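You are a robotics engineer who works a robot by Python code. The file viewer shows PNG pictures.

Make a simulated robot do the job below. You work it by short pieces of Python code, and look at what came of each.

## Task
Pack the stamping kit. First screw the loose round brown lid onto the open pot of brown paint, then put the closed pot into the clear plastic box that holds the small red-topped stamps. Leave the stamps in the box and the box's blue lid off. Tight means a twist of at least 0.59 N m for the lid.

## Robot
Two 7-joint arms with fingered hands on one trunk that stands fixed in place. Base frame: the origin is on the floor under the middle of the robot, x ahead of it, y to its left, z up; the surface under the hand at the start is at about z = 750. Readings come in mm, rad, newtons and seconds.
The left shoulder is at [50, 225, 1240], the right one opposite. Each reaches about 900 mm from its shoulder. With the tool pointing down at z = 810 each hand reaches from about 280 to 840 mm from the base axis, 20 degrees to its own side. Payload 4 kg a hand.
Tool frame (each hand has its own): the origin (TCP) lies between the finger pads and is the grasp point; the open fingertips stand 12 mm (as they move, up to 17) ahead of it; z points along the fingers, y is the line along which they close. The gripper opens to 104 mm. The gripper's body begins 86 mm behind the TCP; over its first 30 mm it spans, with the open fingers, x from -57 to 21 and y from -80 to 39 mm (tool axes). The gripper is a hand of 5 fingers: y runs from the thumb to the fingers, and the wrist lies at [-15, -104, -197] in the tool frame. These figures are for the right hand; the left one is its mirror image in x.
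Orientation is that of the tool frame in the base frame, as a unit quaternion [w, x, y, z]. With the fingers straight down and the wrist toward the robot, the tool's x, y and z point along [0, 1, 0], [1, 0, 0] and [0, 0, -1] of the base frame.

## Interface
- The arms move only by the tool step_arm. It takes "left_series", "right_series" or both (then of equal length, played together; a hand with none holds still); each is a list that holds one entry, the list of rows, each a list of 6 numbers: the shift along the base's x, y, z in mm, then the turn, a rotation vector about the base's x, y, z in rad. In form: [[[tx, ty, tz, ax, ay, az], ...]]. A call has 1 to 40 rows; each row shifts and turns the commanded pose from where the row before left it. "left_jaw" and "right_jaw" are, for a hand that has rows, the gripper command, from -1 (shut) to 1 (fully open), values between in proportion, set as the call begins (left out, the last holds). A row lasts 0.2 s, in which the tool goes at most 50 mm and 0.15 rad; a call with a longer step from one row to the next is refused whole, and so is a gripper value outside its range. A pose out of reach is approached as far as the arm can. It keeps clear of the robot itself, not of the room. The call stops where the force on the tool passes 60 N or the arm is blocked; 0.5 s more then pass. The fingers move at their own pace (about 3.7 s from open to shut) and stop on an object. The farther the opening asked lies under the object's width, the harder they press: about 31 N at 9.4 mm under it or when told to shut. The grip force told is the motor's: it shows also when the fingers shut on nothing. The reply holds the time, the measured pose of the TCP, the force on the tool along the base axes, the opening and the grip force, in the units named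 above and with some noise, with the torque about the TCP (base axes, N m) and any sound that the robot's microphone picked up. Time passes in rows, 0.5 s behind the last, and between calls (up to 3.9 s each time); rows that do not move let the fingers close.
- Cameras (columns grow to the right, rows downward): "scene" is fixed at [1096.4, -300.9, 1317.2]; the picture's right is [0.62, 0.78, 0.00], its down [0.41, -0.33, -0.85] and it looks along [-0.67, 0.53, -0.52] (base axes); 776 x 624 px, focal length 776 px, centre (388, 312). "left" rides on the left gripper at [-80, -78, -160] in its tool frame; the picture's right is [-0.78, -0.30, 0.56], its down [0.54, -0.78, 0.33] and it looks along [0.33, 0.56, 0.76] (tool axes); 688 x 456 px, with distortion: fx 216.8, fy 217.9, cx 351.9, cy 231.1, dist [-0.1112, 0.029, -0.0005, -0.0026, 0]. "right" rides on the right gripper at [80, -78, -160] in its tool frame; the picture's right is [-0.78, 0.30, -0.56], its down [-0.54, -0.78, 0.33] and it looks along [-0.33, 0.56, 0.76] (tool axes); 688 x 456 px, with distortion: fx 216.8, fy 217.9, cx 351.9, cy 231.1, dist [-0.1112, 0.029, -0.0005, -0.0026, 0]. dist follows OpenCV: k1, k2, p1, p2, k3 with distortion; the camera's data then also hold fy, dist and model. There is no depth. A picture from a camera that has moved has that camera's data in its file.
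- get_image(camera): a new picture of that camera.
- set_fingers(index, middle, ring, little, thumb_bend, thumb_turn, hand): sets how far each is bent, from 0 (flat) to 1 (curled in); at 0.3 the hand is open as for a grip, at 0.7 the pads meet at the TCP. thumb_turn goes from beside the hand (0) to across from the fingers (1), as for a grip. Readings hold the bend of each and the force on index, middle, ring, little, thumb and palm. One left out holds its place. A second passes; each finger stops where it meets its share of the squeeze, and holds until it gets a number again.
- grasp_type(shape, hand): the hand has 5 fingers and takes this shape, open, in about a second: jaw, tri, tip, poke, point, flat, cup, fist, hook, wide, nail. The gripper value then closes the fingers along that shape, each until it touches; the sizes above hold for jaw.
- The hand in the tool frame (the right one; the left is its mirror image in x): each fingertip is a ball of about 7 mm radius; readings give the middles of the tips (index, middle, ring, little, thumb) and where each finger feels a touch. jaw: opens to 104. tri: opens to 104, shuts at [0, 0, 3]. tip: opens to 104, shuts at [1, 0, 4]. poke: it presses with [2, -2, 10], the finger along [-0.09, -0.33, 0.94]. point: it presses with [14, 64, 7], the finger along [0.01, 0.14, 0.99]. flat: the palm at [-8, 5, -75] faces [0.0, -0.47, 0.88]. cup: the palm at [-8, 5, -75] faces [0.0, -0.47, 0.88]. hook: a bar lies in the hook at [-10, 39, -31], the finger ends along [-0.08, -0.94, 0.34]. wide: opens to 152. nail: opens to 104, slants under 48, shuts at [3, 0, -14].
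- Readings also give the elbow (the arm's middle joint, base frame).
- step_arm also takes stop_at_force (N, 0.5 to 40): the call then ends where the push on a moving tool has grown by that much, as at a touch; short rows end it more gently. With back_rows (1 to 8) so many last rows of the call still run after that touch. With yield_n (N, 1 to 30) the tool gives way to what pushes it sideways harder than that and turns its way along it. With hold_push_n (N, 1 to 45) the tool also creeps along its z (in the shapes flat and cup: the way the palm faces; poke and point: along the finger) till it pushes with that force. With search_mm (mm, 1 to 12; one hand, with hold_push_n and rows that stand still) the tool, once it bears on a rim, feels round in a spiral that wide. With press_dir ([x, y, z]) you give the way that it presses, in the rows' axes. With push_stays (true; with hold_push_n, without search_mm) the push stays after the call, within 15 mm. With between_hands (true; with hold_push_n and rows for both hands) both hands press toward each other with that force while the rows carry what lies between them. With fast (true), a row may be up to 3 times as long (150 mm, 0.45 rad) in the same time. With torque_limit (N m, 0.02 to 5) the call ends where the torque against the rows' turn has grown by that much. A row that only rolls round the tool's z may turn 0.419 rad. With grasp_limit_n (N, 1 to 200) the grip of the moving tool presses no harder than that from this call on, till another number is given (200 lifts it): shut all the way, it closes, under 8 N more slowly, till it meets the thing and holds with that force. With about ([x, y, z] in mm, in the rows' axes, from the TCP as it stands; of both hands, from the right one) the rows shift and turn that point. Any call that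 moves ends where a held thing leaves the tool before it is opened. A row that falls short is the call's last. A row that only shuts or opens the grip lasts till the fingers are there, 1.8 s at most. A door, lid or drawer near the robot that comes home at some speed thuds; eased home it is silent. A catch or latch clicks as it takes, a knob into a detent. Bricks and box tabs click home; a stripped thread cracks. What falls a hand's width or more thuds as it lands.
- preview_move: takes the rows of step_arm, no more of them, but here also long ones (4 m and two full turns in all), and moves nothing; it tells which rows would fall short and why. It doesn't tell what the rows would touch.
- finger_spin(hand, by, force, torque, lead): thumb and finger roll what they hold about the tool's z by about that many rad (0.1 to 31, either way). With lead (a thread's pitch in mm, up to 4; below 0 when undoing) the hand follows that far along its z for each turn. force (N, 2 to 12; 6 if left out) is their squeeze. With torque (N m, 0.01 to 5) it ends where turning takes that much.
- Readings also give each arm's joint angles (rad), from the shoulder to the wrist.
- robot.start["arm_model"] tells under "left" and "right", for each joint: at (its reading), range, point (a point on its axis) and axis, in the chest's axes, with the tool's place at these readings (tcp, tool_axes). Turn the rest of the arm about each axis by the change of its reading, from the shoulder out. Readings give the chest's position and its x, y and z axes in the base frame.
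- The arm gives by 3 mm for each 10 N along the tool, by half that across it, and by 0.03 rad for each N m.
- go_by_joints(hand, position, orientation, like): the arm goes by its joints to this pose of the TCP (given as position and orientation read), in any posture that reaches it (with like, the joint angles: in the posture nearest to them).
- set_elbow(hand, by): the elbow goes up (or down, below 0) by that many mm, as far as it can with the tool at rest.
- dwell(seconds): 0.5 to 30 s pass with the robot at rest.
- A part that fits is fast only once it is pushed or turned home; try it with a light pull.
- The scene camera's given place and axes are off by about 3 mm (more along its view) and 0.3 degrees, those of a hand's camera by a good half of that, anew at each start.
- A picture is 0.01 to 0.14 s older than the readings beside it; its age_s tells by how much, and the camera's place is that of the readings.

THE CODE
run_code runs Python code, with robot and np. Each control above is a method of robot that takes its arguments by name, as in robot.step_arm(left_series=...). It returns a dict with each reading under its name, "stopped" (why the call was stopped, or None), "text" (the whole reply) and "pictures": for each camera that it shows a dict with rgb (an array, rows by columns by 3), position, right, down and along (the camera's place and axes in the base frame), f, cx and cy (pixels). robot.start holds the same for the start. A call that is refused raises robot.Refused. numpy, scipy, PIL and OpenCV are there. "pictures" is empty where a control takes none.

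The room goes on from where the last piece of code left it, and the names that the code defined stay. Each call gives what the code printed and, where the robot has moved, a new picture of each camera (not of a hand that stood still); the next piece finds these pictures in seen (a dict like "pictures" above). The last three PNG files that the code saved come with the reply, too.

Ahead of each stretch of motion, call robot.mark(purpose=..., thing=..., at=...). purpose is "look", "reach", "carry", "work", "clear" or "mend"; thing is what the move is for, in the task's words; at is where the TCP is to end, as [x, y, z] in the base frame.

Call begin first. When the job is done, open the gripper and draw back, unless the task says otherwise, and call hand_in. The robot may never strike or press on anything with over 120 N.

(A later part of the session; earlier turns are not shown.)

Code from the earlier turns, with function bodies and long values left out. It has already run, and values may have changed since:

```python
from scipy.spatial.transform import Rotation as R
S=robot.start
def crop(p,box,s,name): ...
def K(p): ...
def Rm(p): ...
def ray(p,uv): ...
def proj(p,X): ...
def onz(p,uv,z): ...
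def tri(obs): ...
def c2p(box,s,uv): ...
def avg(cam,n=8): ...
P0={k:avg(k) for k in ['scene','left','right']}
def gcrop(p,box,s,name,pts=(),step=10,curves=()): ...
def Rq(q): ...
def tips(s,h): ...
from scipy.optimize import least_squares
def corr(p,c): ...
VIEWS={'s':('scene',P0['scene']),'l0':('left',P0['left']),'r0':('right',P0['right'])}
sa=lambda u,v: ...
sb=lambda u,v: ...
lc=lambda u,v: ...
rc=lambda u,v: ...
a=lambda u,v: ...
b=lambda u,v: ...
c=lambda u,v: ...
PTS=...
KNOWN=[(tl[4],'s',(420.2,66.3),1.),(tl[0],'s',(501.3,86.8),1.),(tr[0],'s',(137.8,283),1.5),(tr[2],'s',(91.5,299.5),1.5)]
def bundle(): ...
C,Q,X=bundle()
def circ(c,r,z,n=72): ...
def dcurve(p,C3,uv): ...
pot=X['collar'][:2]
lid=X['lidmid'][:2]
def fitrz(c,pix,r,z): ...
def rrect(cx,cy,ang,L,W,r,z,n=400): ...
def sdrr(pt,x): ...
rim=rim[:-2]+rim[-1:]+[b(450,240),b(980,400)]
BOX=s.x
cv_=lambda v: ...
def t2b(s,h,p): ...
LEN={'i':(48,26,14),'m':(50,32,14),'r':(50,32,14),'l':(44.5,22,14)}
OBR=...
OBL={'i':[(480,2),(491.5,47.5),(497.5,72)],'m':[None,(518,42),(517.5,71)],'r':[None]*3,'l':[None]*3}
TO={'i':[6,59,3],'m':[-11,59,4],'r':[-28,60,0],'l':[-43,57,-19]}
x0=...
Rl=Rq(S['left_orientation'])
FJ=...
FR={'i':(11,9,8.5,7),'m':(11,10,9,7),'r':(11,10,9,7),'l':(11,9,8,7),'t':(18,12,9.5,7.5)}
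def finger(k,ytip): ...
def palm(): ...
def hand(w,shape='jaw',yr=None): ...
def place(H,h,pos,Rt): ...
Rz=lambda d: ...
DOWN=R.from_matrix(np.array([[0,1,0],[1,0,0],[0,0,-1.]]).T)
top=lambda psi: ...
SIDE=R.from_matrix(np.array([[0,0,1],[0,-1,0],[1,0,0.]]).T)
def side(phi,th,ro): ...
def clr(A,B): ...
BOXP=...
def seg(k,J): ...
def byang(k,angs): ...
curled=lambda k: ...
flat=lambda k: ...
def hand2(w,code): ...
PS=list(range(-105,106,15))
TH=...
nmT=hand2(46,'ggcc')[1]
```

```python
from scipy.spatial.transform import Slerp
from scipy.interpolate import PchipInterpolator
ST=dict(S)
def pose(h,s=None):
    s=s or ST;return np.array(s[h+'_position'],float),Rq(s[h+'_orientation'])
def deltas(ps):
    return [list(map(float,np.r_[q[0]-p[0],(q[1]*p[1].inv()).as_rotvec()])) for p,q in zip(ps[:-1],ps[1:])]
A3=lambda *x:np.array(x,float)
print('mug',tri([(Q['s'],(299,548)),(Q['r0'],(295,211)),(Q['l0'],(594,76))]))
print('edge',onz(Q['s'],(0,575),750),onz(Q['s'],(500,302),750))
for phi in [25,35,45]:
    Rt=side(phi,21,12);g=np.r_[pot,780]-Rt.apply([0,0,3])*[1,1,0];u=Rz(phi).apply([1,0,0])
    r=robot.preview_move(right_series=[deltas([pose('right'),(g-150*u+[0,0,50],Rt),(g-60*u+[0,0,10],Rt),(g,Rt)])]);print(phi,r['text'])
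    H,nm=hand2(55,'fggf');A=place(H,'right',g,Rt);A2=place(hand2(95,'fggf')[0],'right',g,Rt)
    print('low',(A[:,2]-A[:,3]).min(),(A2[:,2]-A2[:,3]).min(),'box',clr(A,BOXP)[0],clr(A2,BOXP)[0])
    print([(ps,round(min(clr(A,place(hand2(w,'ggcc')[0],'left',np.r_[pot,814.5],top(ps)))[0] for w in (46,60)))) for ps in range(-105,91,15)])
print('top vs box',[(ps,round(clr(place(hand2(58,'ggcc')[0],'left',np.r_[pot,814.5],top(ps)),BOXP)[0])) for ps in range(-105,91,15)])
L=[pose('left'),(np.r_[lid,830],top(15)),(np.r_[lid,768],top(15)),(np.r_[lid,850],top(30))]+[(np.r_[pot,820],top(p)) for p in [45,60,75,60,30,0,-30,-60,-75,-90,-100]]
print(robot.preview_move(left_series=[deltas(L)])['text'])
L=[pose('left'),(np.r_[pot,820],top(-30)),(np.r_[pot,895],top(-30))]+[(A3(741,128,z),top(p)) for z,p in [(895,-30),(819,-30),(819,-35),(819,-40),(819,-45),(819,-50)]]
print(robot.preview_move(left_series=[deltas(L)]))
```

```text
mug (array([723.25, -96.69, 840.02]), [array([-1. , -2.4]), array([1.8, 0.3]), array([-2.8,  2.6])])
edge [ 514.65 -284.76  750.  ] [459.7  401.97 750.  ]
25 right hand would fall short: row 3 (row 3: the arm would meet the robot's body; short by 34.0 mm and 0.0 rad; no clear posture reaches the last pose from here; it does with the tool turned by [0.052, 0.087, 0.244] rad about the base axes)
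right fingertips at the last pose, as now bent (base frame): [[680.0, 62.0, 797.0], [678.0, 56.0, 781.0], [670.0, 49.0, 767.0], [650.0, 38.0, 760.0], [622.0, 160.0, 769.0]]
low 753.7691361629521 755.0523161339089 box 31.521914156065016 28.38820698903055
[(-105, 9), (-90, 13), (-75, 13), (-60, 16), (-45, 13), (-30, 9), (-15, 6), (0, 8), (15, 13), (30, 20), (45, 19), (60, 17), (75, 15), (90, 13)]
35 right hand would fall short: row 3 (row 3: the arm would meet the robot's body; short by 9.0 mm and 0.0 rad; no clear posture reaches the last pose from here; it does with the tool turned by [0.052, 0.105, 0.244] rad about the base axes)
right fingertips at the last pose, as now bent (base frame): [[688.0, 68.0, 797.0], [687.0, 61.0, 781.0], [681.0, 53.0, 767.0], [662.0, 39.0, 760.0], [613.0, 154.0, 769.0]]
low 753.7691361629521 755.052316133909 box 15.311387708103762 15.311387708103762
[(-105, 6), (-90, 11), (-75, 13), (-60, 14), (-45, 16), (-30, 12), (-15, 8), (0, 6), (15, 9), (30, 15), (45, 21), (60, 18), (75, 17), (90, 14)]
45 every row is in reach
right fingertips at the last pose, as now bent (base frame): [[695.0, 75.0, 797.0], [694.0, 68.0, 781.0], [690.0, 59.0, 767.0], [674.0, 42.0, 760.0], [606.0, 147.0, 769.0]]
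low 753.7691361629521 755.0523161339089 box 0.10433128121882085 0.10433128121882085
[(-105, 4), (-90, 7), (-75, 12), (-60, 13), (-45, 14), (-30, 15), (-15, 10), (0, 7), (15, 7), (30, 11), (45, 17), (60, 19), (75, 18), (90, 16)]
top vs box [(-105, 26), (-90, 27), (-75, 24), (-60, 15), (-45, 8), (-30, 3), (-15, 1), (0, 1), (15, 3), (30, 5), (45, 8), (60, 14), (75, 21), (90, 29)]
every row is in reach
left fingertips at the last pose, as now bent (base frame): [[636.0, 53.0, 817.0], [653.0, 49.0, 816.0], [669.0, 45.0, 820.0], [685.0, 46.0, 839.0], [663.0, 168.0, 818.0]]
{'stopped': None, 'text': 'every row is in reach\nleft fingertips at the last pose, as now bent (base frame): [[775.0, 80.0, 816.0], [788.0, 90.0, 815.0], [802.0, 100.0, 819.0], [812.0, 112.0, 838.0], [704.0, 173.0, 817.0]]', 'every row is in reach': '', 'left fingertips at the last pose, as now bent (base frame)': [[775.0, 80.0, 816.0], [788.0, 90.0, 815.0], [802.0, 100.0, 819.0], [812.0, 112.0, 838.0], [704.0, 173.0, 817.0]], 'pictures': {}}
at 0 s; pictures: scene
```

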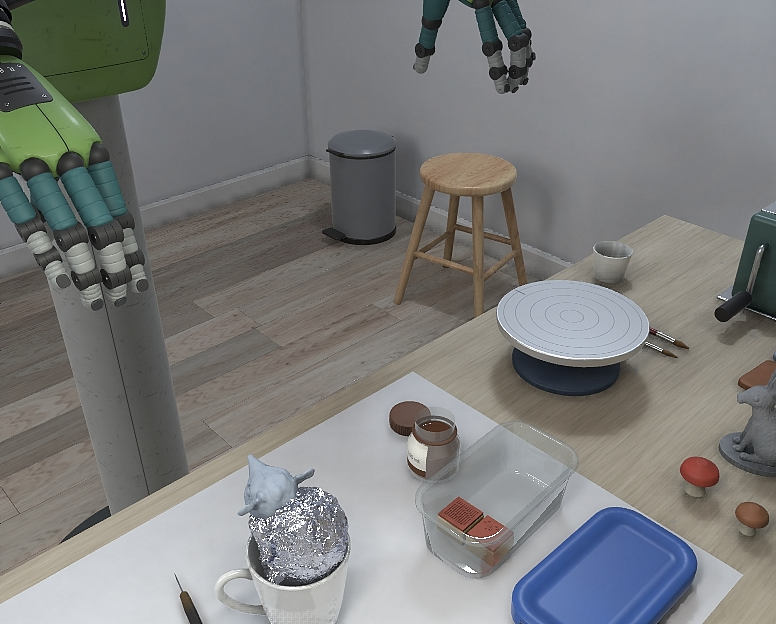

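```python
for phi in [38,40,42]:
  for th,ro in [(21,12),(25,13)]:
    Rt=side(phi,th,ro);g=np.r_[pot,781]-Rt.apply([0,0,4])*[1,1,0];u=Rz(phi).apply([1,0,0])
    r=robot.preview_move(right_series=[deltas([pose('right'),(g-150*u+[0,0,50],Rt),(g-60*u+[0,0,10],Rt),(g,Rt)])]);print(phi,th,ro,r['text'][:110])
def show(r,hs=('left','right'),full=True):
    global ST
    ST=dict(ST);ST.update(r)
    print('t',r.get('t'),'stopped',r['stopped'])
    for h in hs:
        p,Rt=pose(h);M=Rt.as_matrix()
        print(h,p,'yaw %.1f'%np.degrees(np.arctan2(M[1,1],M[0,1])),'zax',(M[:,2]*1000).round(),'F',ST[h+'_contact_force'],'T',ST[h+'_wrist_torque'],'w',ST[h+'_width'],'gf',ST[h+'_gripper_force'])
        if full: print('   bend',ST[h+'_bend'],'ff',ST[h+'_finger forces'],'tips',ST[h+'_fingertips'])
    for k in r:
        if k not in S: print('  ',k,':',r[k])
robot.mark(purpose='reach',thing='round brown lid',at=[float(lid[0]),float(lid[1]),768.])
show(robot.grasp_type(shape='tri',hand='left'),['left'])
robot.mark(purpose='reach',thing='pot of brown paint',at=[649.,107.,781.])
show(robot.set_fingers(index=0,middle=.36,ring=.36,little=0,thumb_bend=.36,hand='right'),['right'])
```

```text
38 21 12 every row is in reach
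right fingertips at the last pose, as now bent (base frame): [[689.0, 69.0, 798.0], [688
38 25 13 every row is in reach
right fingertips at the last pose, as now bent (base frame): [[691.0, 71.0, 798.0], [689
40 21 12 every row is in reach
right fingertips at the last pose, as now bent (base frame): [[691.0, 71.0, 798.0], [690
40 25 13 every row is in reach
right fingertips at the last pose, as now bent (base frame): [[692.0, 72.0, 798.0], [690
42 21 12 every row is in reach
right fingertips at the last pose, as now bent (base frame): [[692.0, 72.0, 798.0], [692
42 25 13 every row is in reach
right fingertips at the last pose, as now bent (base frame): [[693.0, 73.0, 798.0], [692
t 0.9 stopped None
left [ 463.3  303.3 1084.9] yaw 9.7 zax [   -0.     3. -1000.] F [0.8, -0.5, 0.1] T [0.02, 0.01, 0.0] w 102.3 gf 0.1
   bend [0.31, 0.3, 0.92, 0.92, 0.3, 0.97] ff [0.0, 0.0, 0.1, 0.0, 0.0, 0.0] tips [[-7.1, 57.8, 2.9], [9.1, 58.8, 4.5], [25.1, -7.6, -50.2], [35.5, -9.5, -56.2], [-0.1, -58.7, 2.0]]
t 2.2 stopped None
right [ 572.6 -164.9 1054.7] yaw 9.6 zax [    0.     0. -1000.] F [0.4, 0.6, -0.3] T [0.0, 0.04, -0.03] w 115.3 gf 0.0
   bend [0.16, 0.36, 0.36, 0.09, 0.35, 0.97] ff [0.0, 0.0, 0.0, 0.0, 0.0, 0.0] tips [[10.5, 77.7, -6.6], [-10.2, 51.2, 3.5], [-26.8, 51.5, -0.6], [-50.8, 70.1, -28.7], [1.0, -52.5, 2.8]]
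   left_mean force : [0.01, -0.06, 0.0]
   right_mean force : [0.11, 0.04, -0.08]
at 2 s; pictures: scene, right
```

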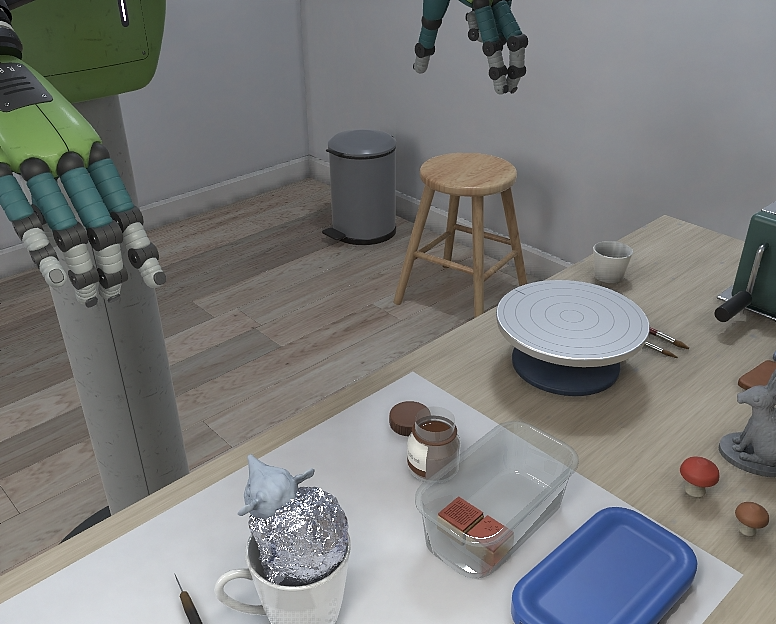

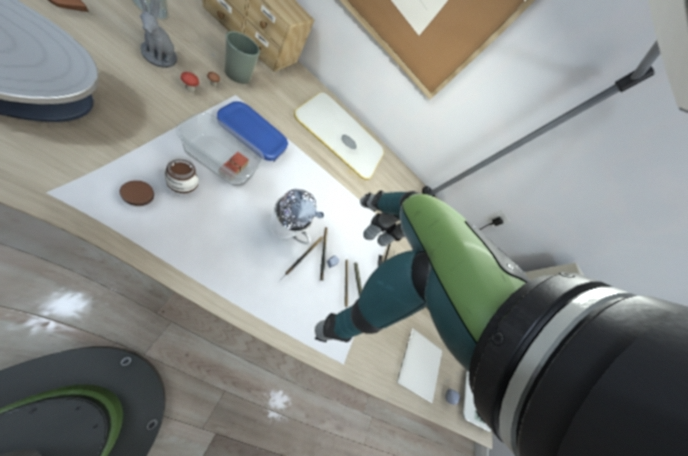

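```python
def path(wps,n,ts=None):
    Pp=np.array([w[0] for w in wps]);Rs=R.concatenate([w[1] for w in wps])
    if ts is None:
        d=[max(np.linalg.norm(x[:3]),np.linalg.norm(x[3:])*250,1e-3) for x in np.array(deltas(wps))];ts=np.r_[0,np.cumsum(d)]/sum(d)
    ts=np.array(ts,float);ts[-1]=1
    v=np.minimum(np.minimum(np.arange(n)+.6,n-np.arange(n)-.4)/2.5,1);s=np.clip(np.r_[0,np.cumsum(v)]/v.sum(),0,1)
    pp=PchipInterpolator(ts,Pp)(s);rr=Slerp(ts,Rs)(s)
    return [(pp[i],rr[i]) for i in range(n+1)]
def mx(rows): rows=np.array(rows);return np.linalg.norm(rows[:,:3],axis=1).max().round(1),np.linalg.norm(rows[:,3:],axis=1).max().round(3)
PHI=39;RH=side(PHI,23,14);U=Rz(PHI).apply([1,0,0]);GH=np.r_[pot,781]-RH.apply([0,0,4])*[1,1,0]
PL=path([pose('left'),(np.r_[lid,870]+[-6,8,0],top(65)),(np.r_[lid,805],top(70))],16)
PR=path([pose('right'),(A3(520,-70,930),Slerp([0,1],R.concatenate([pose('right')[1],RH]))(.62)),(GH-150*U+[0,0,45],RH)],16)
rl,rr=deltas(PL),deltas(PR);print(mx(rl),mx(rr))
print(robot.preview_move(left_series=[rl],right_series=[rr])['text'])
MUG=np.array([[720,-95,790,60],[720,-95,840,55],[705,-100,890,55],[670,-135,810,30]],float)
HL=hand2(80,'ggcc')[0];HR=hand2(90,'fggf')[0]
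for l,r in zip(PL,PR):
    A=place(HL,'left',*l);B=place(HR,'right',*r);print(round(clr(A,B)[0]),round(clr(A,MUG)[0]),round(clr(B,MUG)[0]),round((B[:,2]-B[:,3]).min()),end=' | ')
print(clr(place(HL,'left',np.r_[lid,768],top(70)),B))
```

```text
(np.float64(30.2), np.float64(0.086)) (np.float64(27.1), np.float64(0.102))
every row is in reach
left fingertips at the last pose, as now bent (base frame): [[611.0, 187.0, 803.0], [595.0, 194.0, 802.0], [557.0, 137.0, 861.0], [547.0, 140.0, 868.0], [563.0, 79.0, 804.0]]
right fingertips at the last pose, as now bent (base frame): [[581.0, -41.0, 856.0], [568.0, -25.0, 827.0], [563.0, -35.0, 814.0], [551.0, -74.0, 808.0], [498.0, 52.0, 815.0]]
246 426 129 1043 | 237 420 127 1040 | 214 402 124 1031 | 182 377 118 1016 | 158 352 112 1001 | 142 330 106 985 | 134 308 101 968 | 135 277 95 951 | 127 246 90 934 | 113 217 83 917 | 104 189 74 900 | 100 163 67 882 | 99 139 62 863 | 97 118 59 843 | 79 97 62 823 | 68 86 65 811 | 65 82 67 805 | (np.float64(68.84202647159752), (np.int64(37), np.int64(45)))
at 2 s; pictures: scene
```

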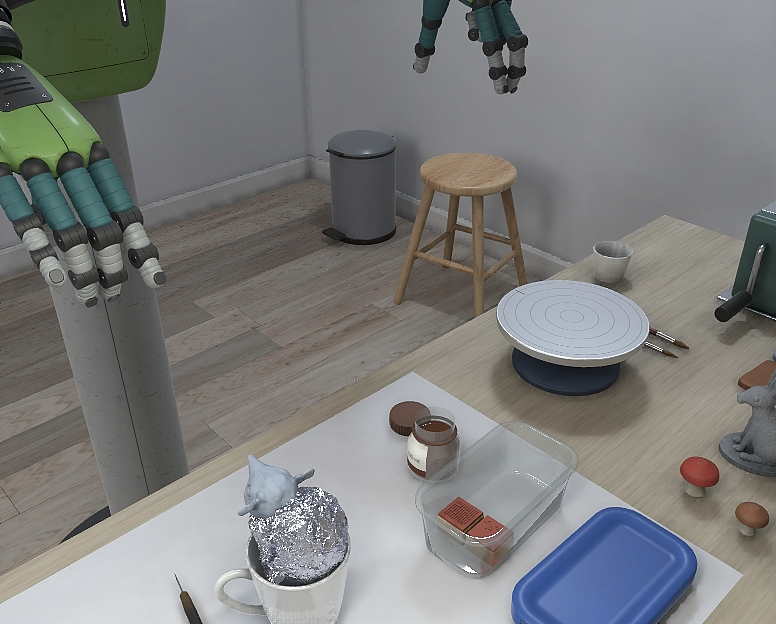

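```python
jaw=lambda w:float(w/52-1)
robot.mark(purpose='reach',thing='round brown lid',at=[float(lid[0]),float(lid[1]),768.])
r=robot.step_arm(left_series=[rl],right_series=[rr],left_jaw=jaw(62));show(r)
print(r['left_joint angles'],r['right_joint angles'],r['left_elbow'],r['right_elbow'])
S1=dict(ST)
P1={k:avg(k,4) for k in ['scene','left','right']}
Q1={k:corr(P1[k],C[k]) for k in P1}
def model(p): return [proj(p,circ(lid,23,z,36)) for z in (750.3,763.9)]+[proj(p,circ(pot,rr_,z,36)) for rr_,z in ((19.8,814.7),(22.7,799.4),(27.5,752))]
def around(p,X_,w,h):
    u=proj(p,X_)[0];return (int(u[0]-w/2),int(u[1]-h/2),int(u[0]-w/2)+w,int(u[1]-h/2)+h)
gcrop(Q1['left'],around(Q1['left'],np.r_[(lid+pot)/2,780],200,160),6,'a.png',curves=model(Q1['left']),pts=proj(Q1['left'],tips(ST,'left')))
gcrop(Q1['right'],around(Q1['right'],np.r_[(lid+pot)/2,780],200,160),6,'b.png',curves=model(Q1['right']),pts=proj(Q1['right'],tips(ST,'left')))
```

```text
t 5.9 stopped None
left [583.9 135.  806.6] yaw 70.0 zax [    8.    -3. -1000.] F [0.4, 0.4, 0.2] T [-0.02, 0.02, -0.02] w 61.9 gf 0.1
   bend [0.46, 0.46, 0.95, 0.96, 0.47, 1.0] ff [0.1, 0.0, 0.0, 0.0, 0.1, 0.0] tips [[-9.0, 38.1, 3.4], [8.1, 38.1, 3.8], [24.7, -7.2, -55.9], [37.1, -7.6, -61.0], [0.0, -38.1, 3.6]]
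right [530.   12.8 825.8] yaw -45.5 zax [ 718.  578. -388.] F [0.0, -1.0, 0.4] T [0.01, 0.01, -0.01] w 136.3 gf 0.0
   bend [0.0, 0.36, 0.36, 0.0, 0.33, 0.98] ff [0.0, 0.0, 0.0, 0.0, 0.1, 0.0] tips [[12.1, 97.1, -23.5], [-10.2, 51.2, 3.5], [-26.8, 51.5, -0.6], [-54.4, 77.1, -37.1], [1.0, -52.5, 2.8]]
   left joints allow a turn about the tool's z of : [4.014, -1.396]
   right joints allow a turn about the tool's z of : [0.873, -5.76]
[0.82, 0.229, -1.084, 1.293, 0.22, -1.883, 1.995] [-0.003, 0.101, -0.705, 1.628, -1.227, -0.679, 2.503] [308.5, 286.1, 1012.1] [64.3, -247.6, 892.5]
scene [0. 0. 0.] [0. 0. 0.]
left [0. 0. 0.] [0. 0. 0.]
right [0. 0. 0.] [0. 0. 0.]
at 6 s; pictures: scene, right, left, a.png, b.png
```

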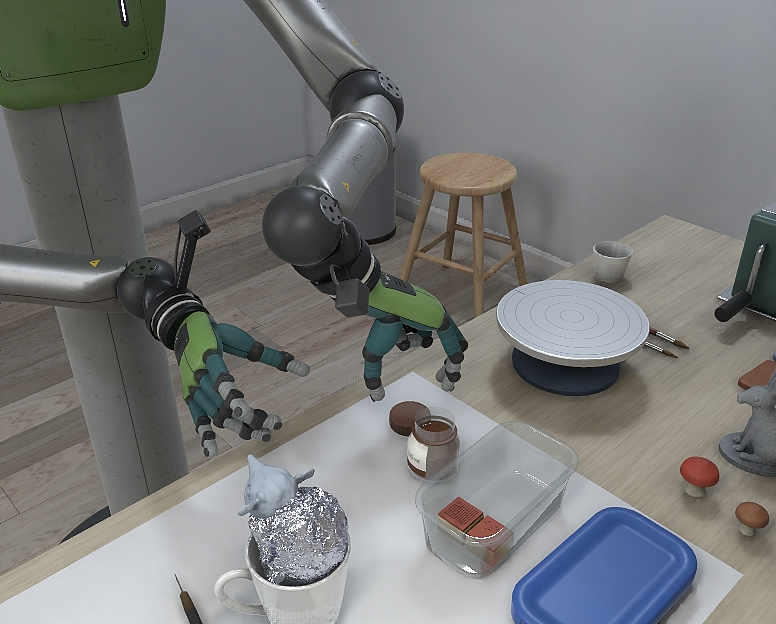

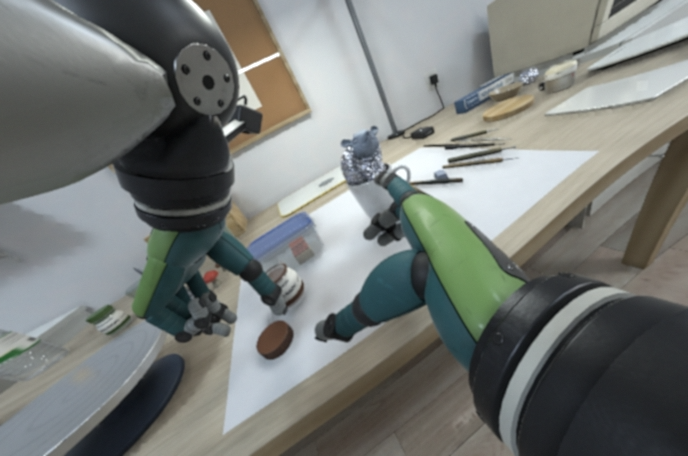

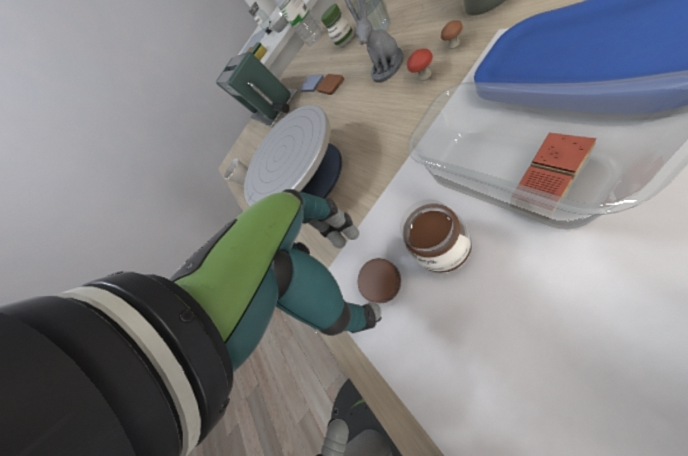

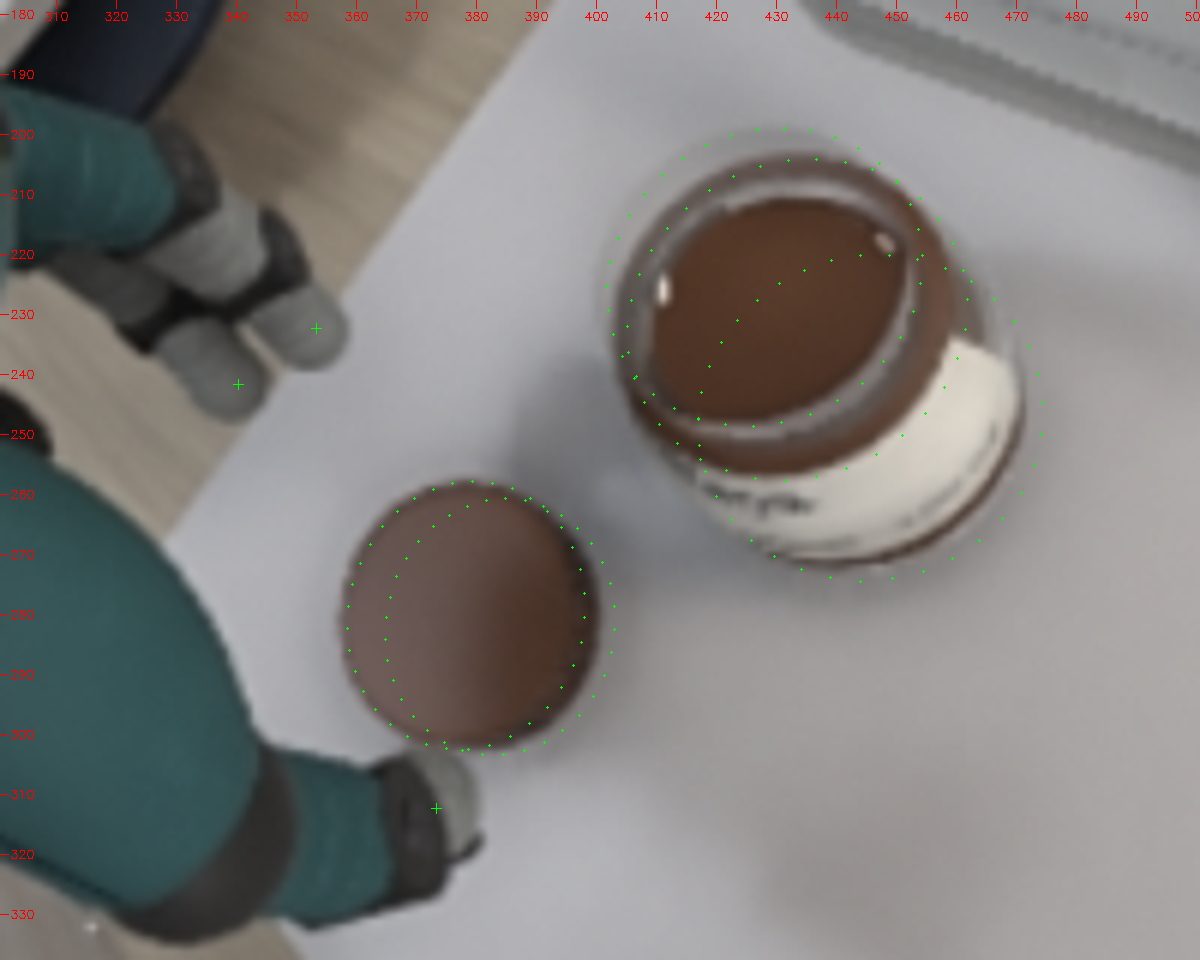

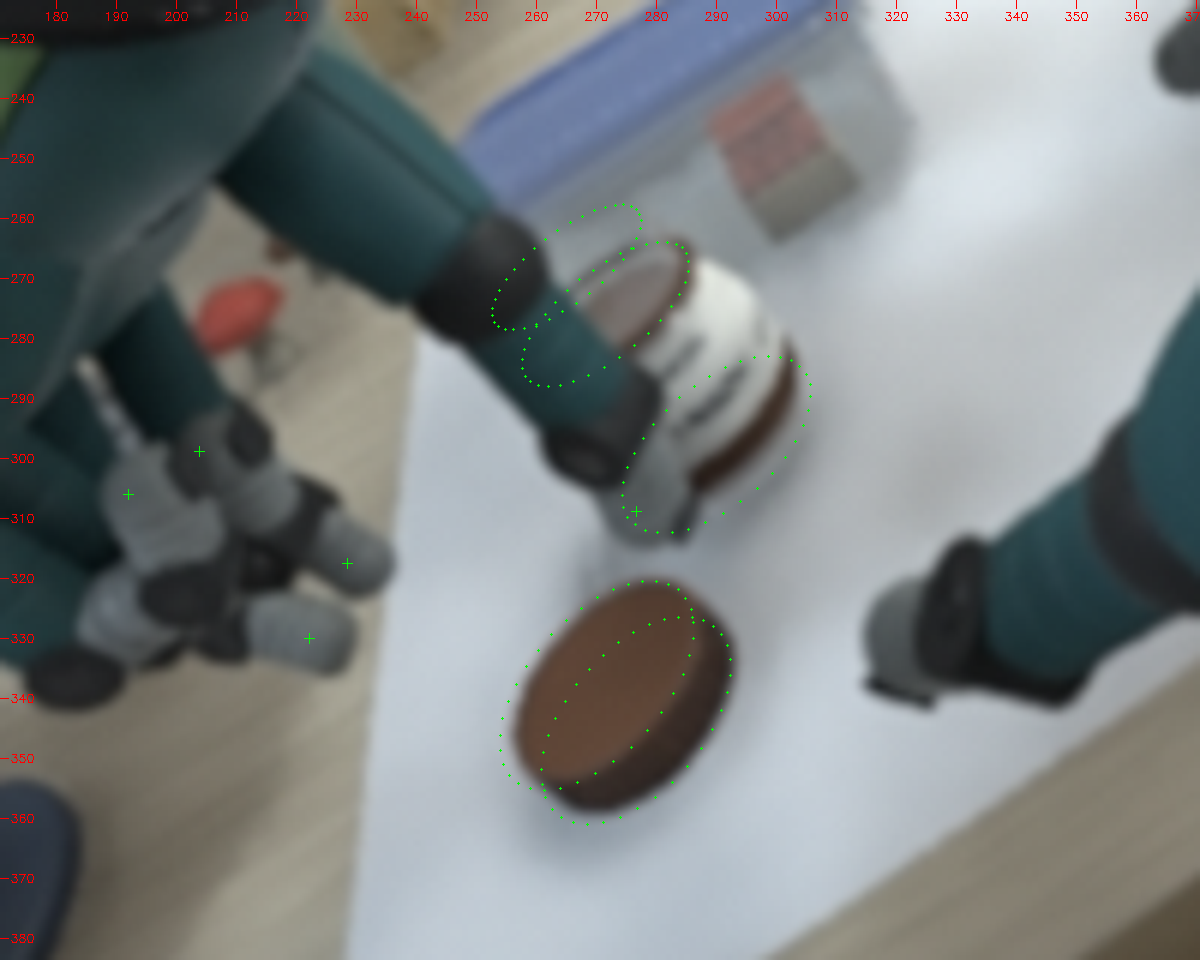

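```python
bl=around(Q1['left'],np.r_[(lid+pot)/2,780],200,160);br=around(Q1['right'],np.r_[(lid+pot)/2,780],200,160)
print(bl,br)
for k in ['left','right']: print(P1[k]['position'],r['pictures'][k]['position'] if k in r['pictures'] else None,t2b(ST,k,[80,-78,-160]), t2b(S,k,[80,-78,-160]),P0[k]['position'])
Xs=np.array(list(X.values()))
gcrop(Q1['left'],(380,0,688,240),5,'a.png',pts=proj(Q1['left'],Xs),curves=[proj(Q1['left'],rrect(*BOX))],step=20)
gcrop(Q1['scene'],(180,300,480,470),5,'b.png',pts=proj(Q1['scene'],np.r_[tips(ST,'left'),tips(ST,'right')]),step=20)
gcrop(Q1['right'],(190,150,480,450),4,'c.png',pts=proj(Q1['right'],Xs),curves=[proj(Q1['right'],rrect(*BOX))],step=20)
```

```text
(301, 178, 501, 338) (171, 224, 371, 384)
[630.2  36.3 967.1] None [[631.13  34.85 967.3 ]] [[ 399.86  210.9  1244.66]] [ 401.5  211.9 1246.4]
[374.2   8.5 942.9] None [[373.09   8.69 941.75]] [[ 482.29  -98.98 1214.7 ]] [ 481.4  -98.8 1215.6]
at 6 s; pictures: a.png, b.png, c.png
```

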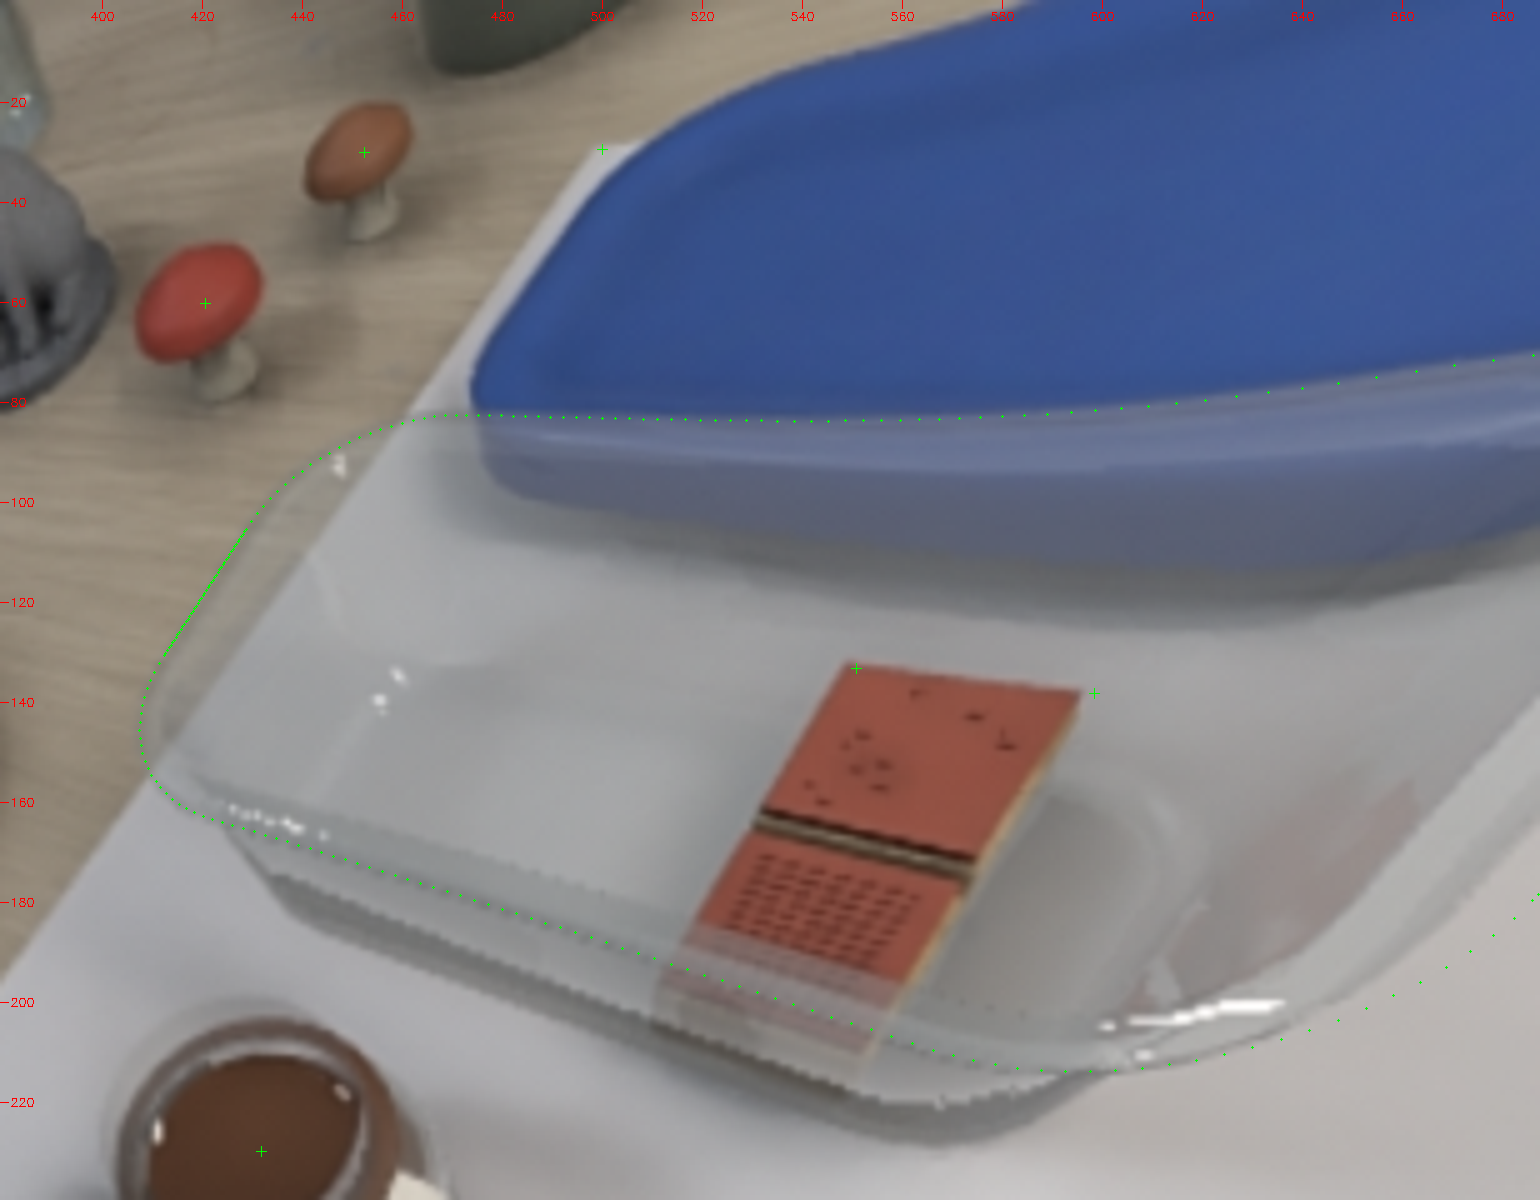

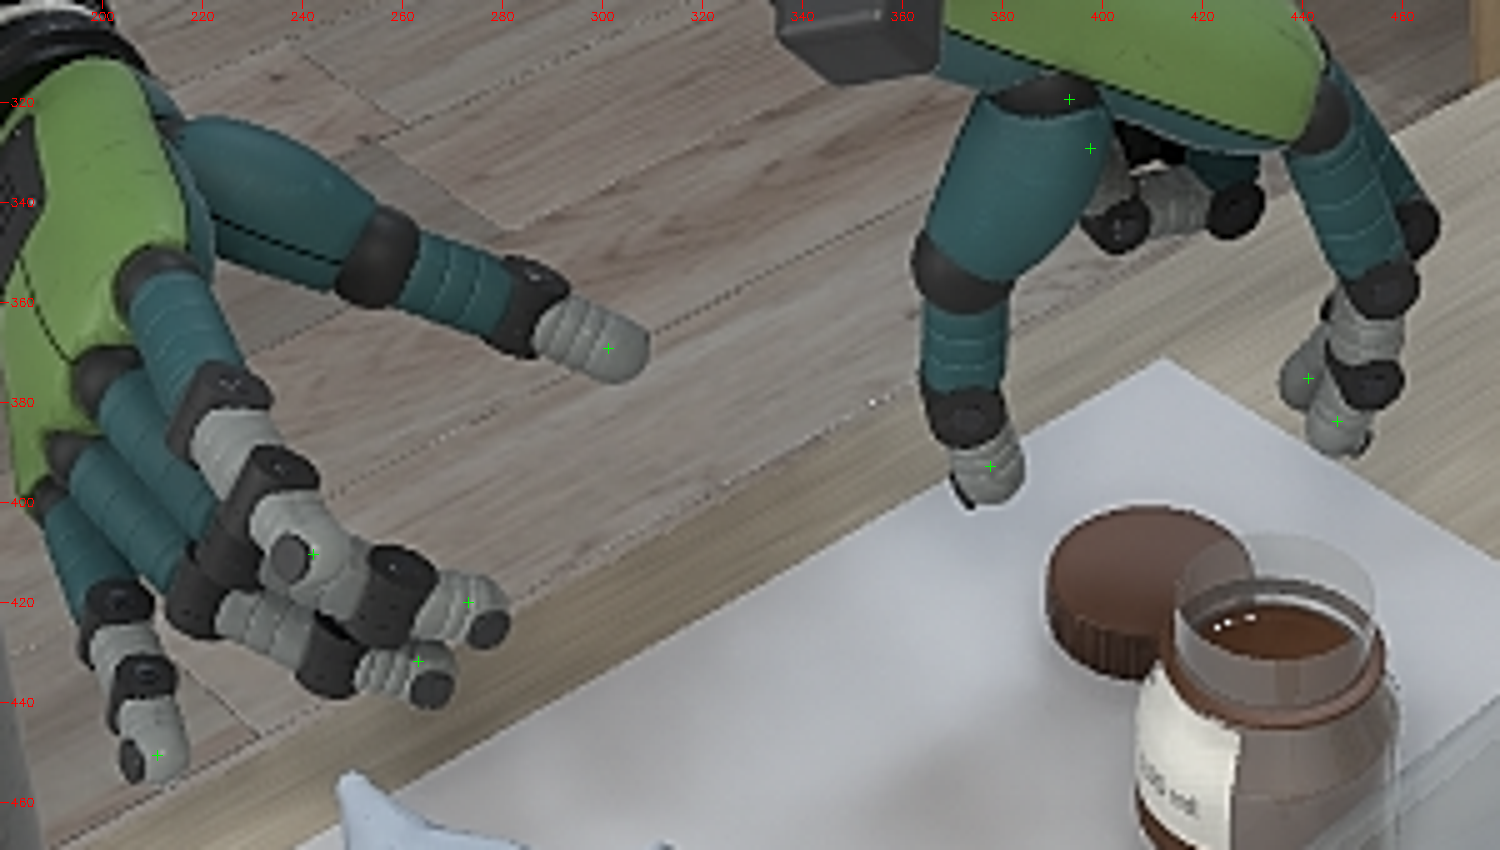

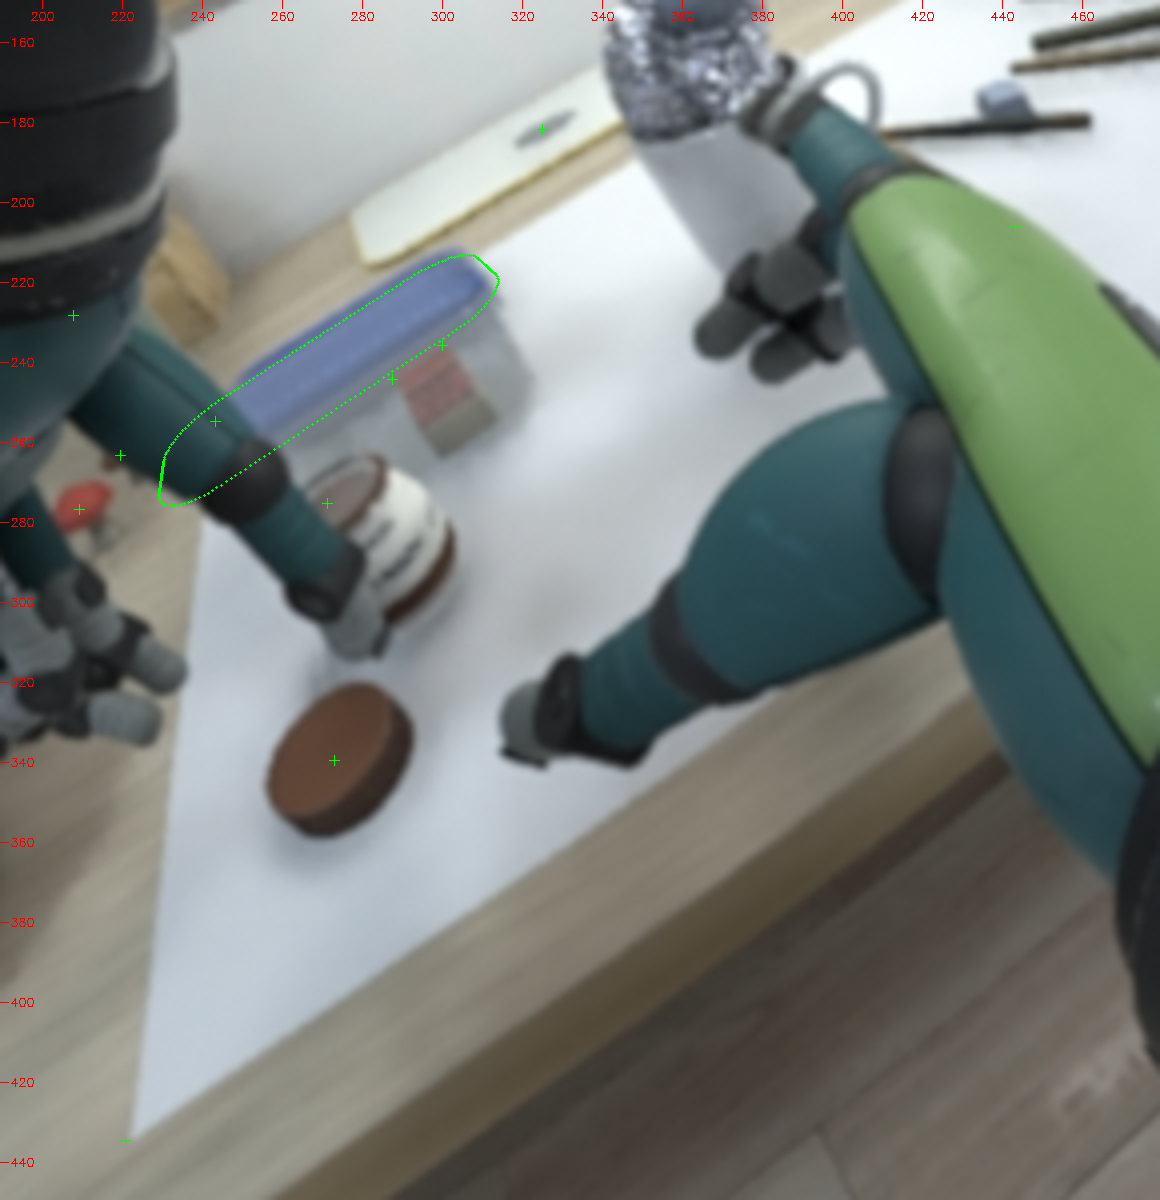

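```python
VIEWS['l1']=('left',P1['left']);VIEWS['r1']=('right',P1['right'])
l1=lambda u,v:('l1',c2p((380,0),5,(u,v)));r1=lambda u,v:('r1',c2p((190,150),4,(u,v)))
PTS['lidmid']+=[('l1',c2p(bl,6,(468,614))),('r1',c2p(br,6,(626,697)))]
PTS['collar']+=[('l1',c2p(bl,6,(783,314)))]
PTS['mushR']+=[l1(199,302),r1(82,505)];PTS['mushB']+=[l1(358,151)];PTS['pc2']+=[l1(597,143)]
PTS['st1']+=[l1(848,659)];PTS['st2']+=[l1(1083,690)];PTS['pc1']+=[r1(130,1141)];PTS['pal']+=[r1(544,129)]
tl=tips(S1,'left');tr=tips(S1,'right');s1=lambda u,v:c2p((180,300),5,(u,v))
KNOWN+=[(tl[4],'s',s1(990,470),.8),(tl[0],'s',s1(1337,426),.8),(tl[1],'s',s1(1309,381),.8),(tr[4],'s',s1(615,349),.8),(tr[1],'s',s1(473,609),.8),
 (tl[0],'r1',c2p(br,6,(360,563)),.8),(tl[1],'r1',c2p(br,6,(318,636)),.8),(tl[0],'l1',c2p(bl,6,(310,331)),.8),(tl[1],'l1',c2p(bl,6,(232,385)),.8)]
C,Q,X=bundle();pot=X['collar'][:2];lid=X['lidmid'][:2]
print('neck top',fitrz(pot,[(384,297),(828,297),(605,159),(610,438),(470,408),(760,395),(450,197),(760,200)],21,812))
print('lid top',fitrz(lid,[(330,100),(107,240),(558,240),(320,385),(180,345),(180,140),(490,140)],25,765))
rim2=rim[:14]+[l1(*q) for q in [(143,730),(215,570),(330,452),(480,413),(800,416),(1100,404),(1500,350),(230,824),(600,938),(900,1040),(1100,1070),(1300,1030),(1450,930)]]
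s=least_squares(lambda x:[sdrr(onz(Q[v],uv,x[6]),x) for v,uv in rim2],BOX,loss='soft_l1');print(s.x,s.fun);BOX=s.x
```

```text
scene [ 0.18  0.17 -0.2 ] [0.71 2.7  3.37]
left [ 0.04 -0.13 -0.29] [2.31 1.27 0.79]
right [-0.03 -0.01 -0.11] [-0.87 -0.44  1.23]
pc1 [509.11 200.19 750.6 ] [0.57 0.62 0.52] [('s', [-0.0, -0.2]), ('l0', [-0.0, -0.5]), ('r0', [-0.3, 0.1]), ('r1', [0.1, -0.2])]
pc2 [926.27 232.82 750.75] [0.73 0.81 0.56] [('s', [0.0, 0.3]), ('l0', [-0.0, 0.1]), ('r0', [-0.1, -0.1]), ('l1', [-0.1, 0.3])]
lidmid [581.51 135.4  757.42] [0.5  0.52 0.68] [('s', [0.2, -0.1]), ('l0', [-0.1, 0.4]), ('r0', [0.4, 0.1]), ('l1', [0.3, 0.4]), ('r1', [-0.5, 0.0])]
collar [650.79 109.05 799.42] [0.51 0.57 0.79] [('s', [-0.1, 0.1]), ('l0', [0.3, 0.2]), ('r0', [0.7, 0.1]), ('l1', [-0.4, -0.2])]
mushR [840.39 289.72 776.9 ] [0.66 0.82 0.76] [('s', [-0.1, -0.1]), ('l0', [0.1, 0.2]), ('r0', [0.3, -0.1]), ('l1', [0.0, -0.3]), ('r1', [0.1, 0.8])]
mushB [901.01 282.89 771.61] [0.71 0.89 0.77] [('s', [-0.0, 0.1]), ('l0', [0.3, 0.2]), ('r0', [-0.0, -0.3]), ('l1', [-0.0, -0.1])]
st1 [779.54  92.29 774.47] [0.61 0.56 0.71] [('s', [0.3, -0.1]), ('r0', [-0.2, -0.2]), ('l0', [-0.0, -0.5]), ('l1', [0.2, 0.4])]
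st2 [783.68  63.11 774.04] [0.62 0.53 0.69] [('s', [0.1, -0.1]), ('r0', [0.3, 0.0]), ('l0', [0.1, 0.3]), ('l1', [0.0, 0.1])]
tt [614.78 356.73 821.26] [0.89 1.15 1.06] [('s', [-0.3, 0.1]), ('l0', [-0.6, -0.2])]
pal [1114.19  -65.11  763.54] [4.28 1.46 2.51] [('l0', [-0.1, 0.0]), ('r0', [-0.1, 0.0]), ('r1', [0.1, -0.1])]
needle [ 637.58 -165.41  756.57] [0.82 0.58 0.97] [('s', [0.1, 0.0]), ('l0', [0.0, -0.1]), ('r0', [-0.1, 0.1])]
cupg [983.14 283.66 845.18] [3.41 1.97 2.42] [('l0', [-0.0, -0.0]), ('r0', [-0.0, 0.0])]
[[0.4, 0.4], [0.0, 1.1], [-1.0, 1.1], [0.5, 0.0], [0.3, -0.2], [0.3, -0.5], [0.1, -0.0], [-1.2, 0.3], [-0.8, -0.7], [-0.6, -0.2], [0.1, 0.0], [0.2, -0.9], [0.2, -0.5]]
neck top (array([ 19.85, 815.26]), array([ 0.21,  0.36, -0.24, -0.07,  0.38, -0.66, -0.29,  0.31]))
lid top (array([ 22.65, 764.1 ]), array([-0.01,  0.29, -0.08, -0.09, -0.  , -0.31,  0.2 ]))
[745.25 105.22   1.71 166.65  91.97  29.31 808.39] [-0.2   0.48  0.03 -0.54  1.84  1.2   0.69 -0.68  0.22 -0.23  0.    1.11
  0.38 -0.15 -1.93 -0.23 -1.47 -0.09  0.11  0.    0.09 -0.33 -0.33  0.27
  0.28  0.31 -1.15]
at 6 s; pictures: none, as the robot has not moved
```

```python
CT={}
for h in ['left','right']:
    p,Rt=pose(h,S);Rt=top(9.6) if h=='right' else Rt
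    CT[h]=(Rt.inv().apply(P0[h]['position']-p),Rt.inv()*R.from_matrix(Rm(P0[h]).T))
def now(h,p=None):
    if p is None:
        p=robot.get_image(camera=h);p=p['pictures'][h] if 'pictures' in p else p
    Rt=R.from_matrix(Rm(p).T)*CT[h][1].inv();return np.array(p['position'])-Rt.apply(CT[h][0]),Rt
pl,Rl=now('left');print(pl,(Rl*top(70).inv()).as_rotvec()*1000,now('right')[0],PR[-1][0])
CMD={'left':PL[-1],'right':PR[-1]}
tgt=(np.r_[lid,763],top(70))
rows=deltas(path([(pl,Rl),tgt],5))
r=robot.step_arm(left_series=[rows],left_jaw=jaw(56));show(r,['left']);print(now('left')[0])
```

```text
[582.14 134.91 805.17] [-0.81 -2.24 -0.15] [532.13  12.3  826.28] [531.9   12.53 826.  ]
t 7.4 stopped None
left [583.1 135.  763.3] yaw 69.9 zax [   -2.     0. -1000.] F [-0.7, 0.2, 0.5] T [0.0, 0.01, -0.02] w 55.4 gf 0.1
   bend [0.48, 0.48, 0.95, 0.96, 0.49, 1.0] ff [0.0, 0.0, 0.1, 0.1, 0.0, 0.0] tips [[-9.1, 35.4, 3.6], [8.9, 34.8, 4.4], [24.7, -7.2, -55.9], [36.0, -8.4, -62.3], [0.0, -36.2, 3.9]]
   left joints allow a turn about the tool's z of : [1.92, -1.047]
[583.31 135.68 762.89]
at 7 s; pictures: scene, left
```

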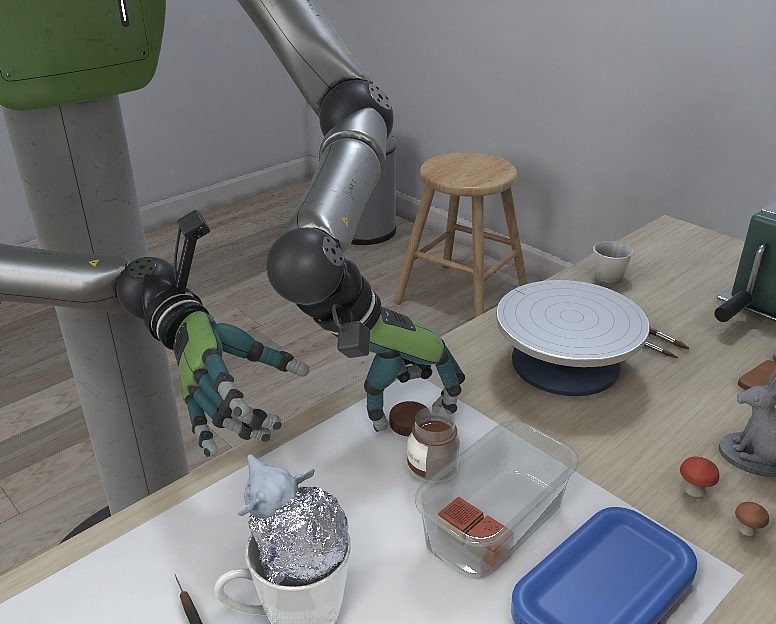

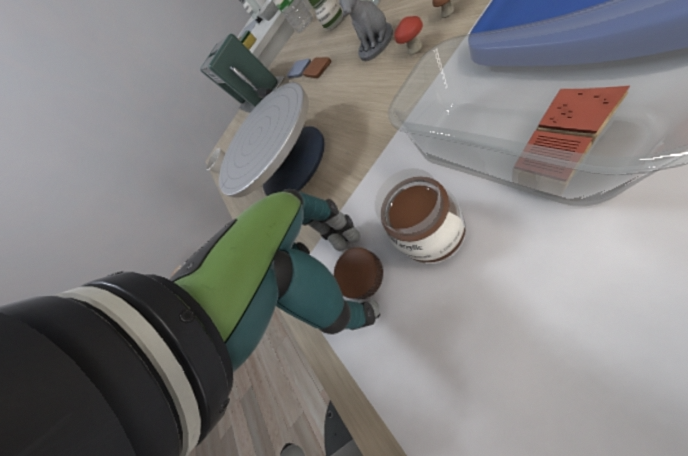

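```python
Z=[0.]*6
r=robot.step_arm(left_series=[[[-1.4,0,0,0,0,0]]+[Z]*3],left_jaw=-1,grasp_limit_n=15);show(r,['left']);print(now('left')[0])
p=corr(avg('left',3),C['left'])
gcrop(p,(300,210,440,350),7,'a.png',curves=model(p),pts=proj(p,tips(ST,'left')))
p=corr(avg('right',3),C['right'])
gcrop(p,(220,250,360,390),7,'b.png',curves=model(p),pts=proj(p,tips(ST,'left')))
```

```text
t 8.7 stopped None
left [582.1 136.2 764.6] yaw 69.9 zax [   -2.     2. -1000.] F [0.2, 0.3, -0.2] T [0.03, 0.03, 0.0] w 38.4 gf 15.0
   bend [0.56, 0.56, 0.97, 0.98, 0.55, 1.0] ff [7.2, 6.5, 0.1, 0.0, 14.0, 0.0] tips [[-9.6, 25.2, 4.8], [8.3, 26.1, 3.1], [25.4, -6.5, -59.5], [35.5, -7.9, -65.1], [-0.4, -27.8, 2.9]]
   left_mean force : [-0.13, 0.17, 0.09]
   left_touch : [[-8.5, 20.3, 4.3], [8.0, 21.3, 2.9], None, None, [-0.3, -23.4, 2.0]]
   right_mean force : [0.06, 0.05, -0.09]
   left joints allow a turn about the tool's z of : [1.92, -1.047]
[581.   135.11 763.34]
left [0. 0. 0.] [0. 0. 0.]
right [0. 0. 0.] [0. 0. 0.]
at 9 s; pictures: scene, left, a.png, b.png
```

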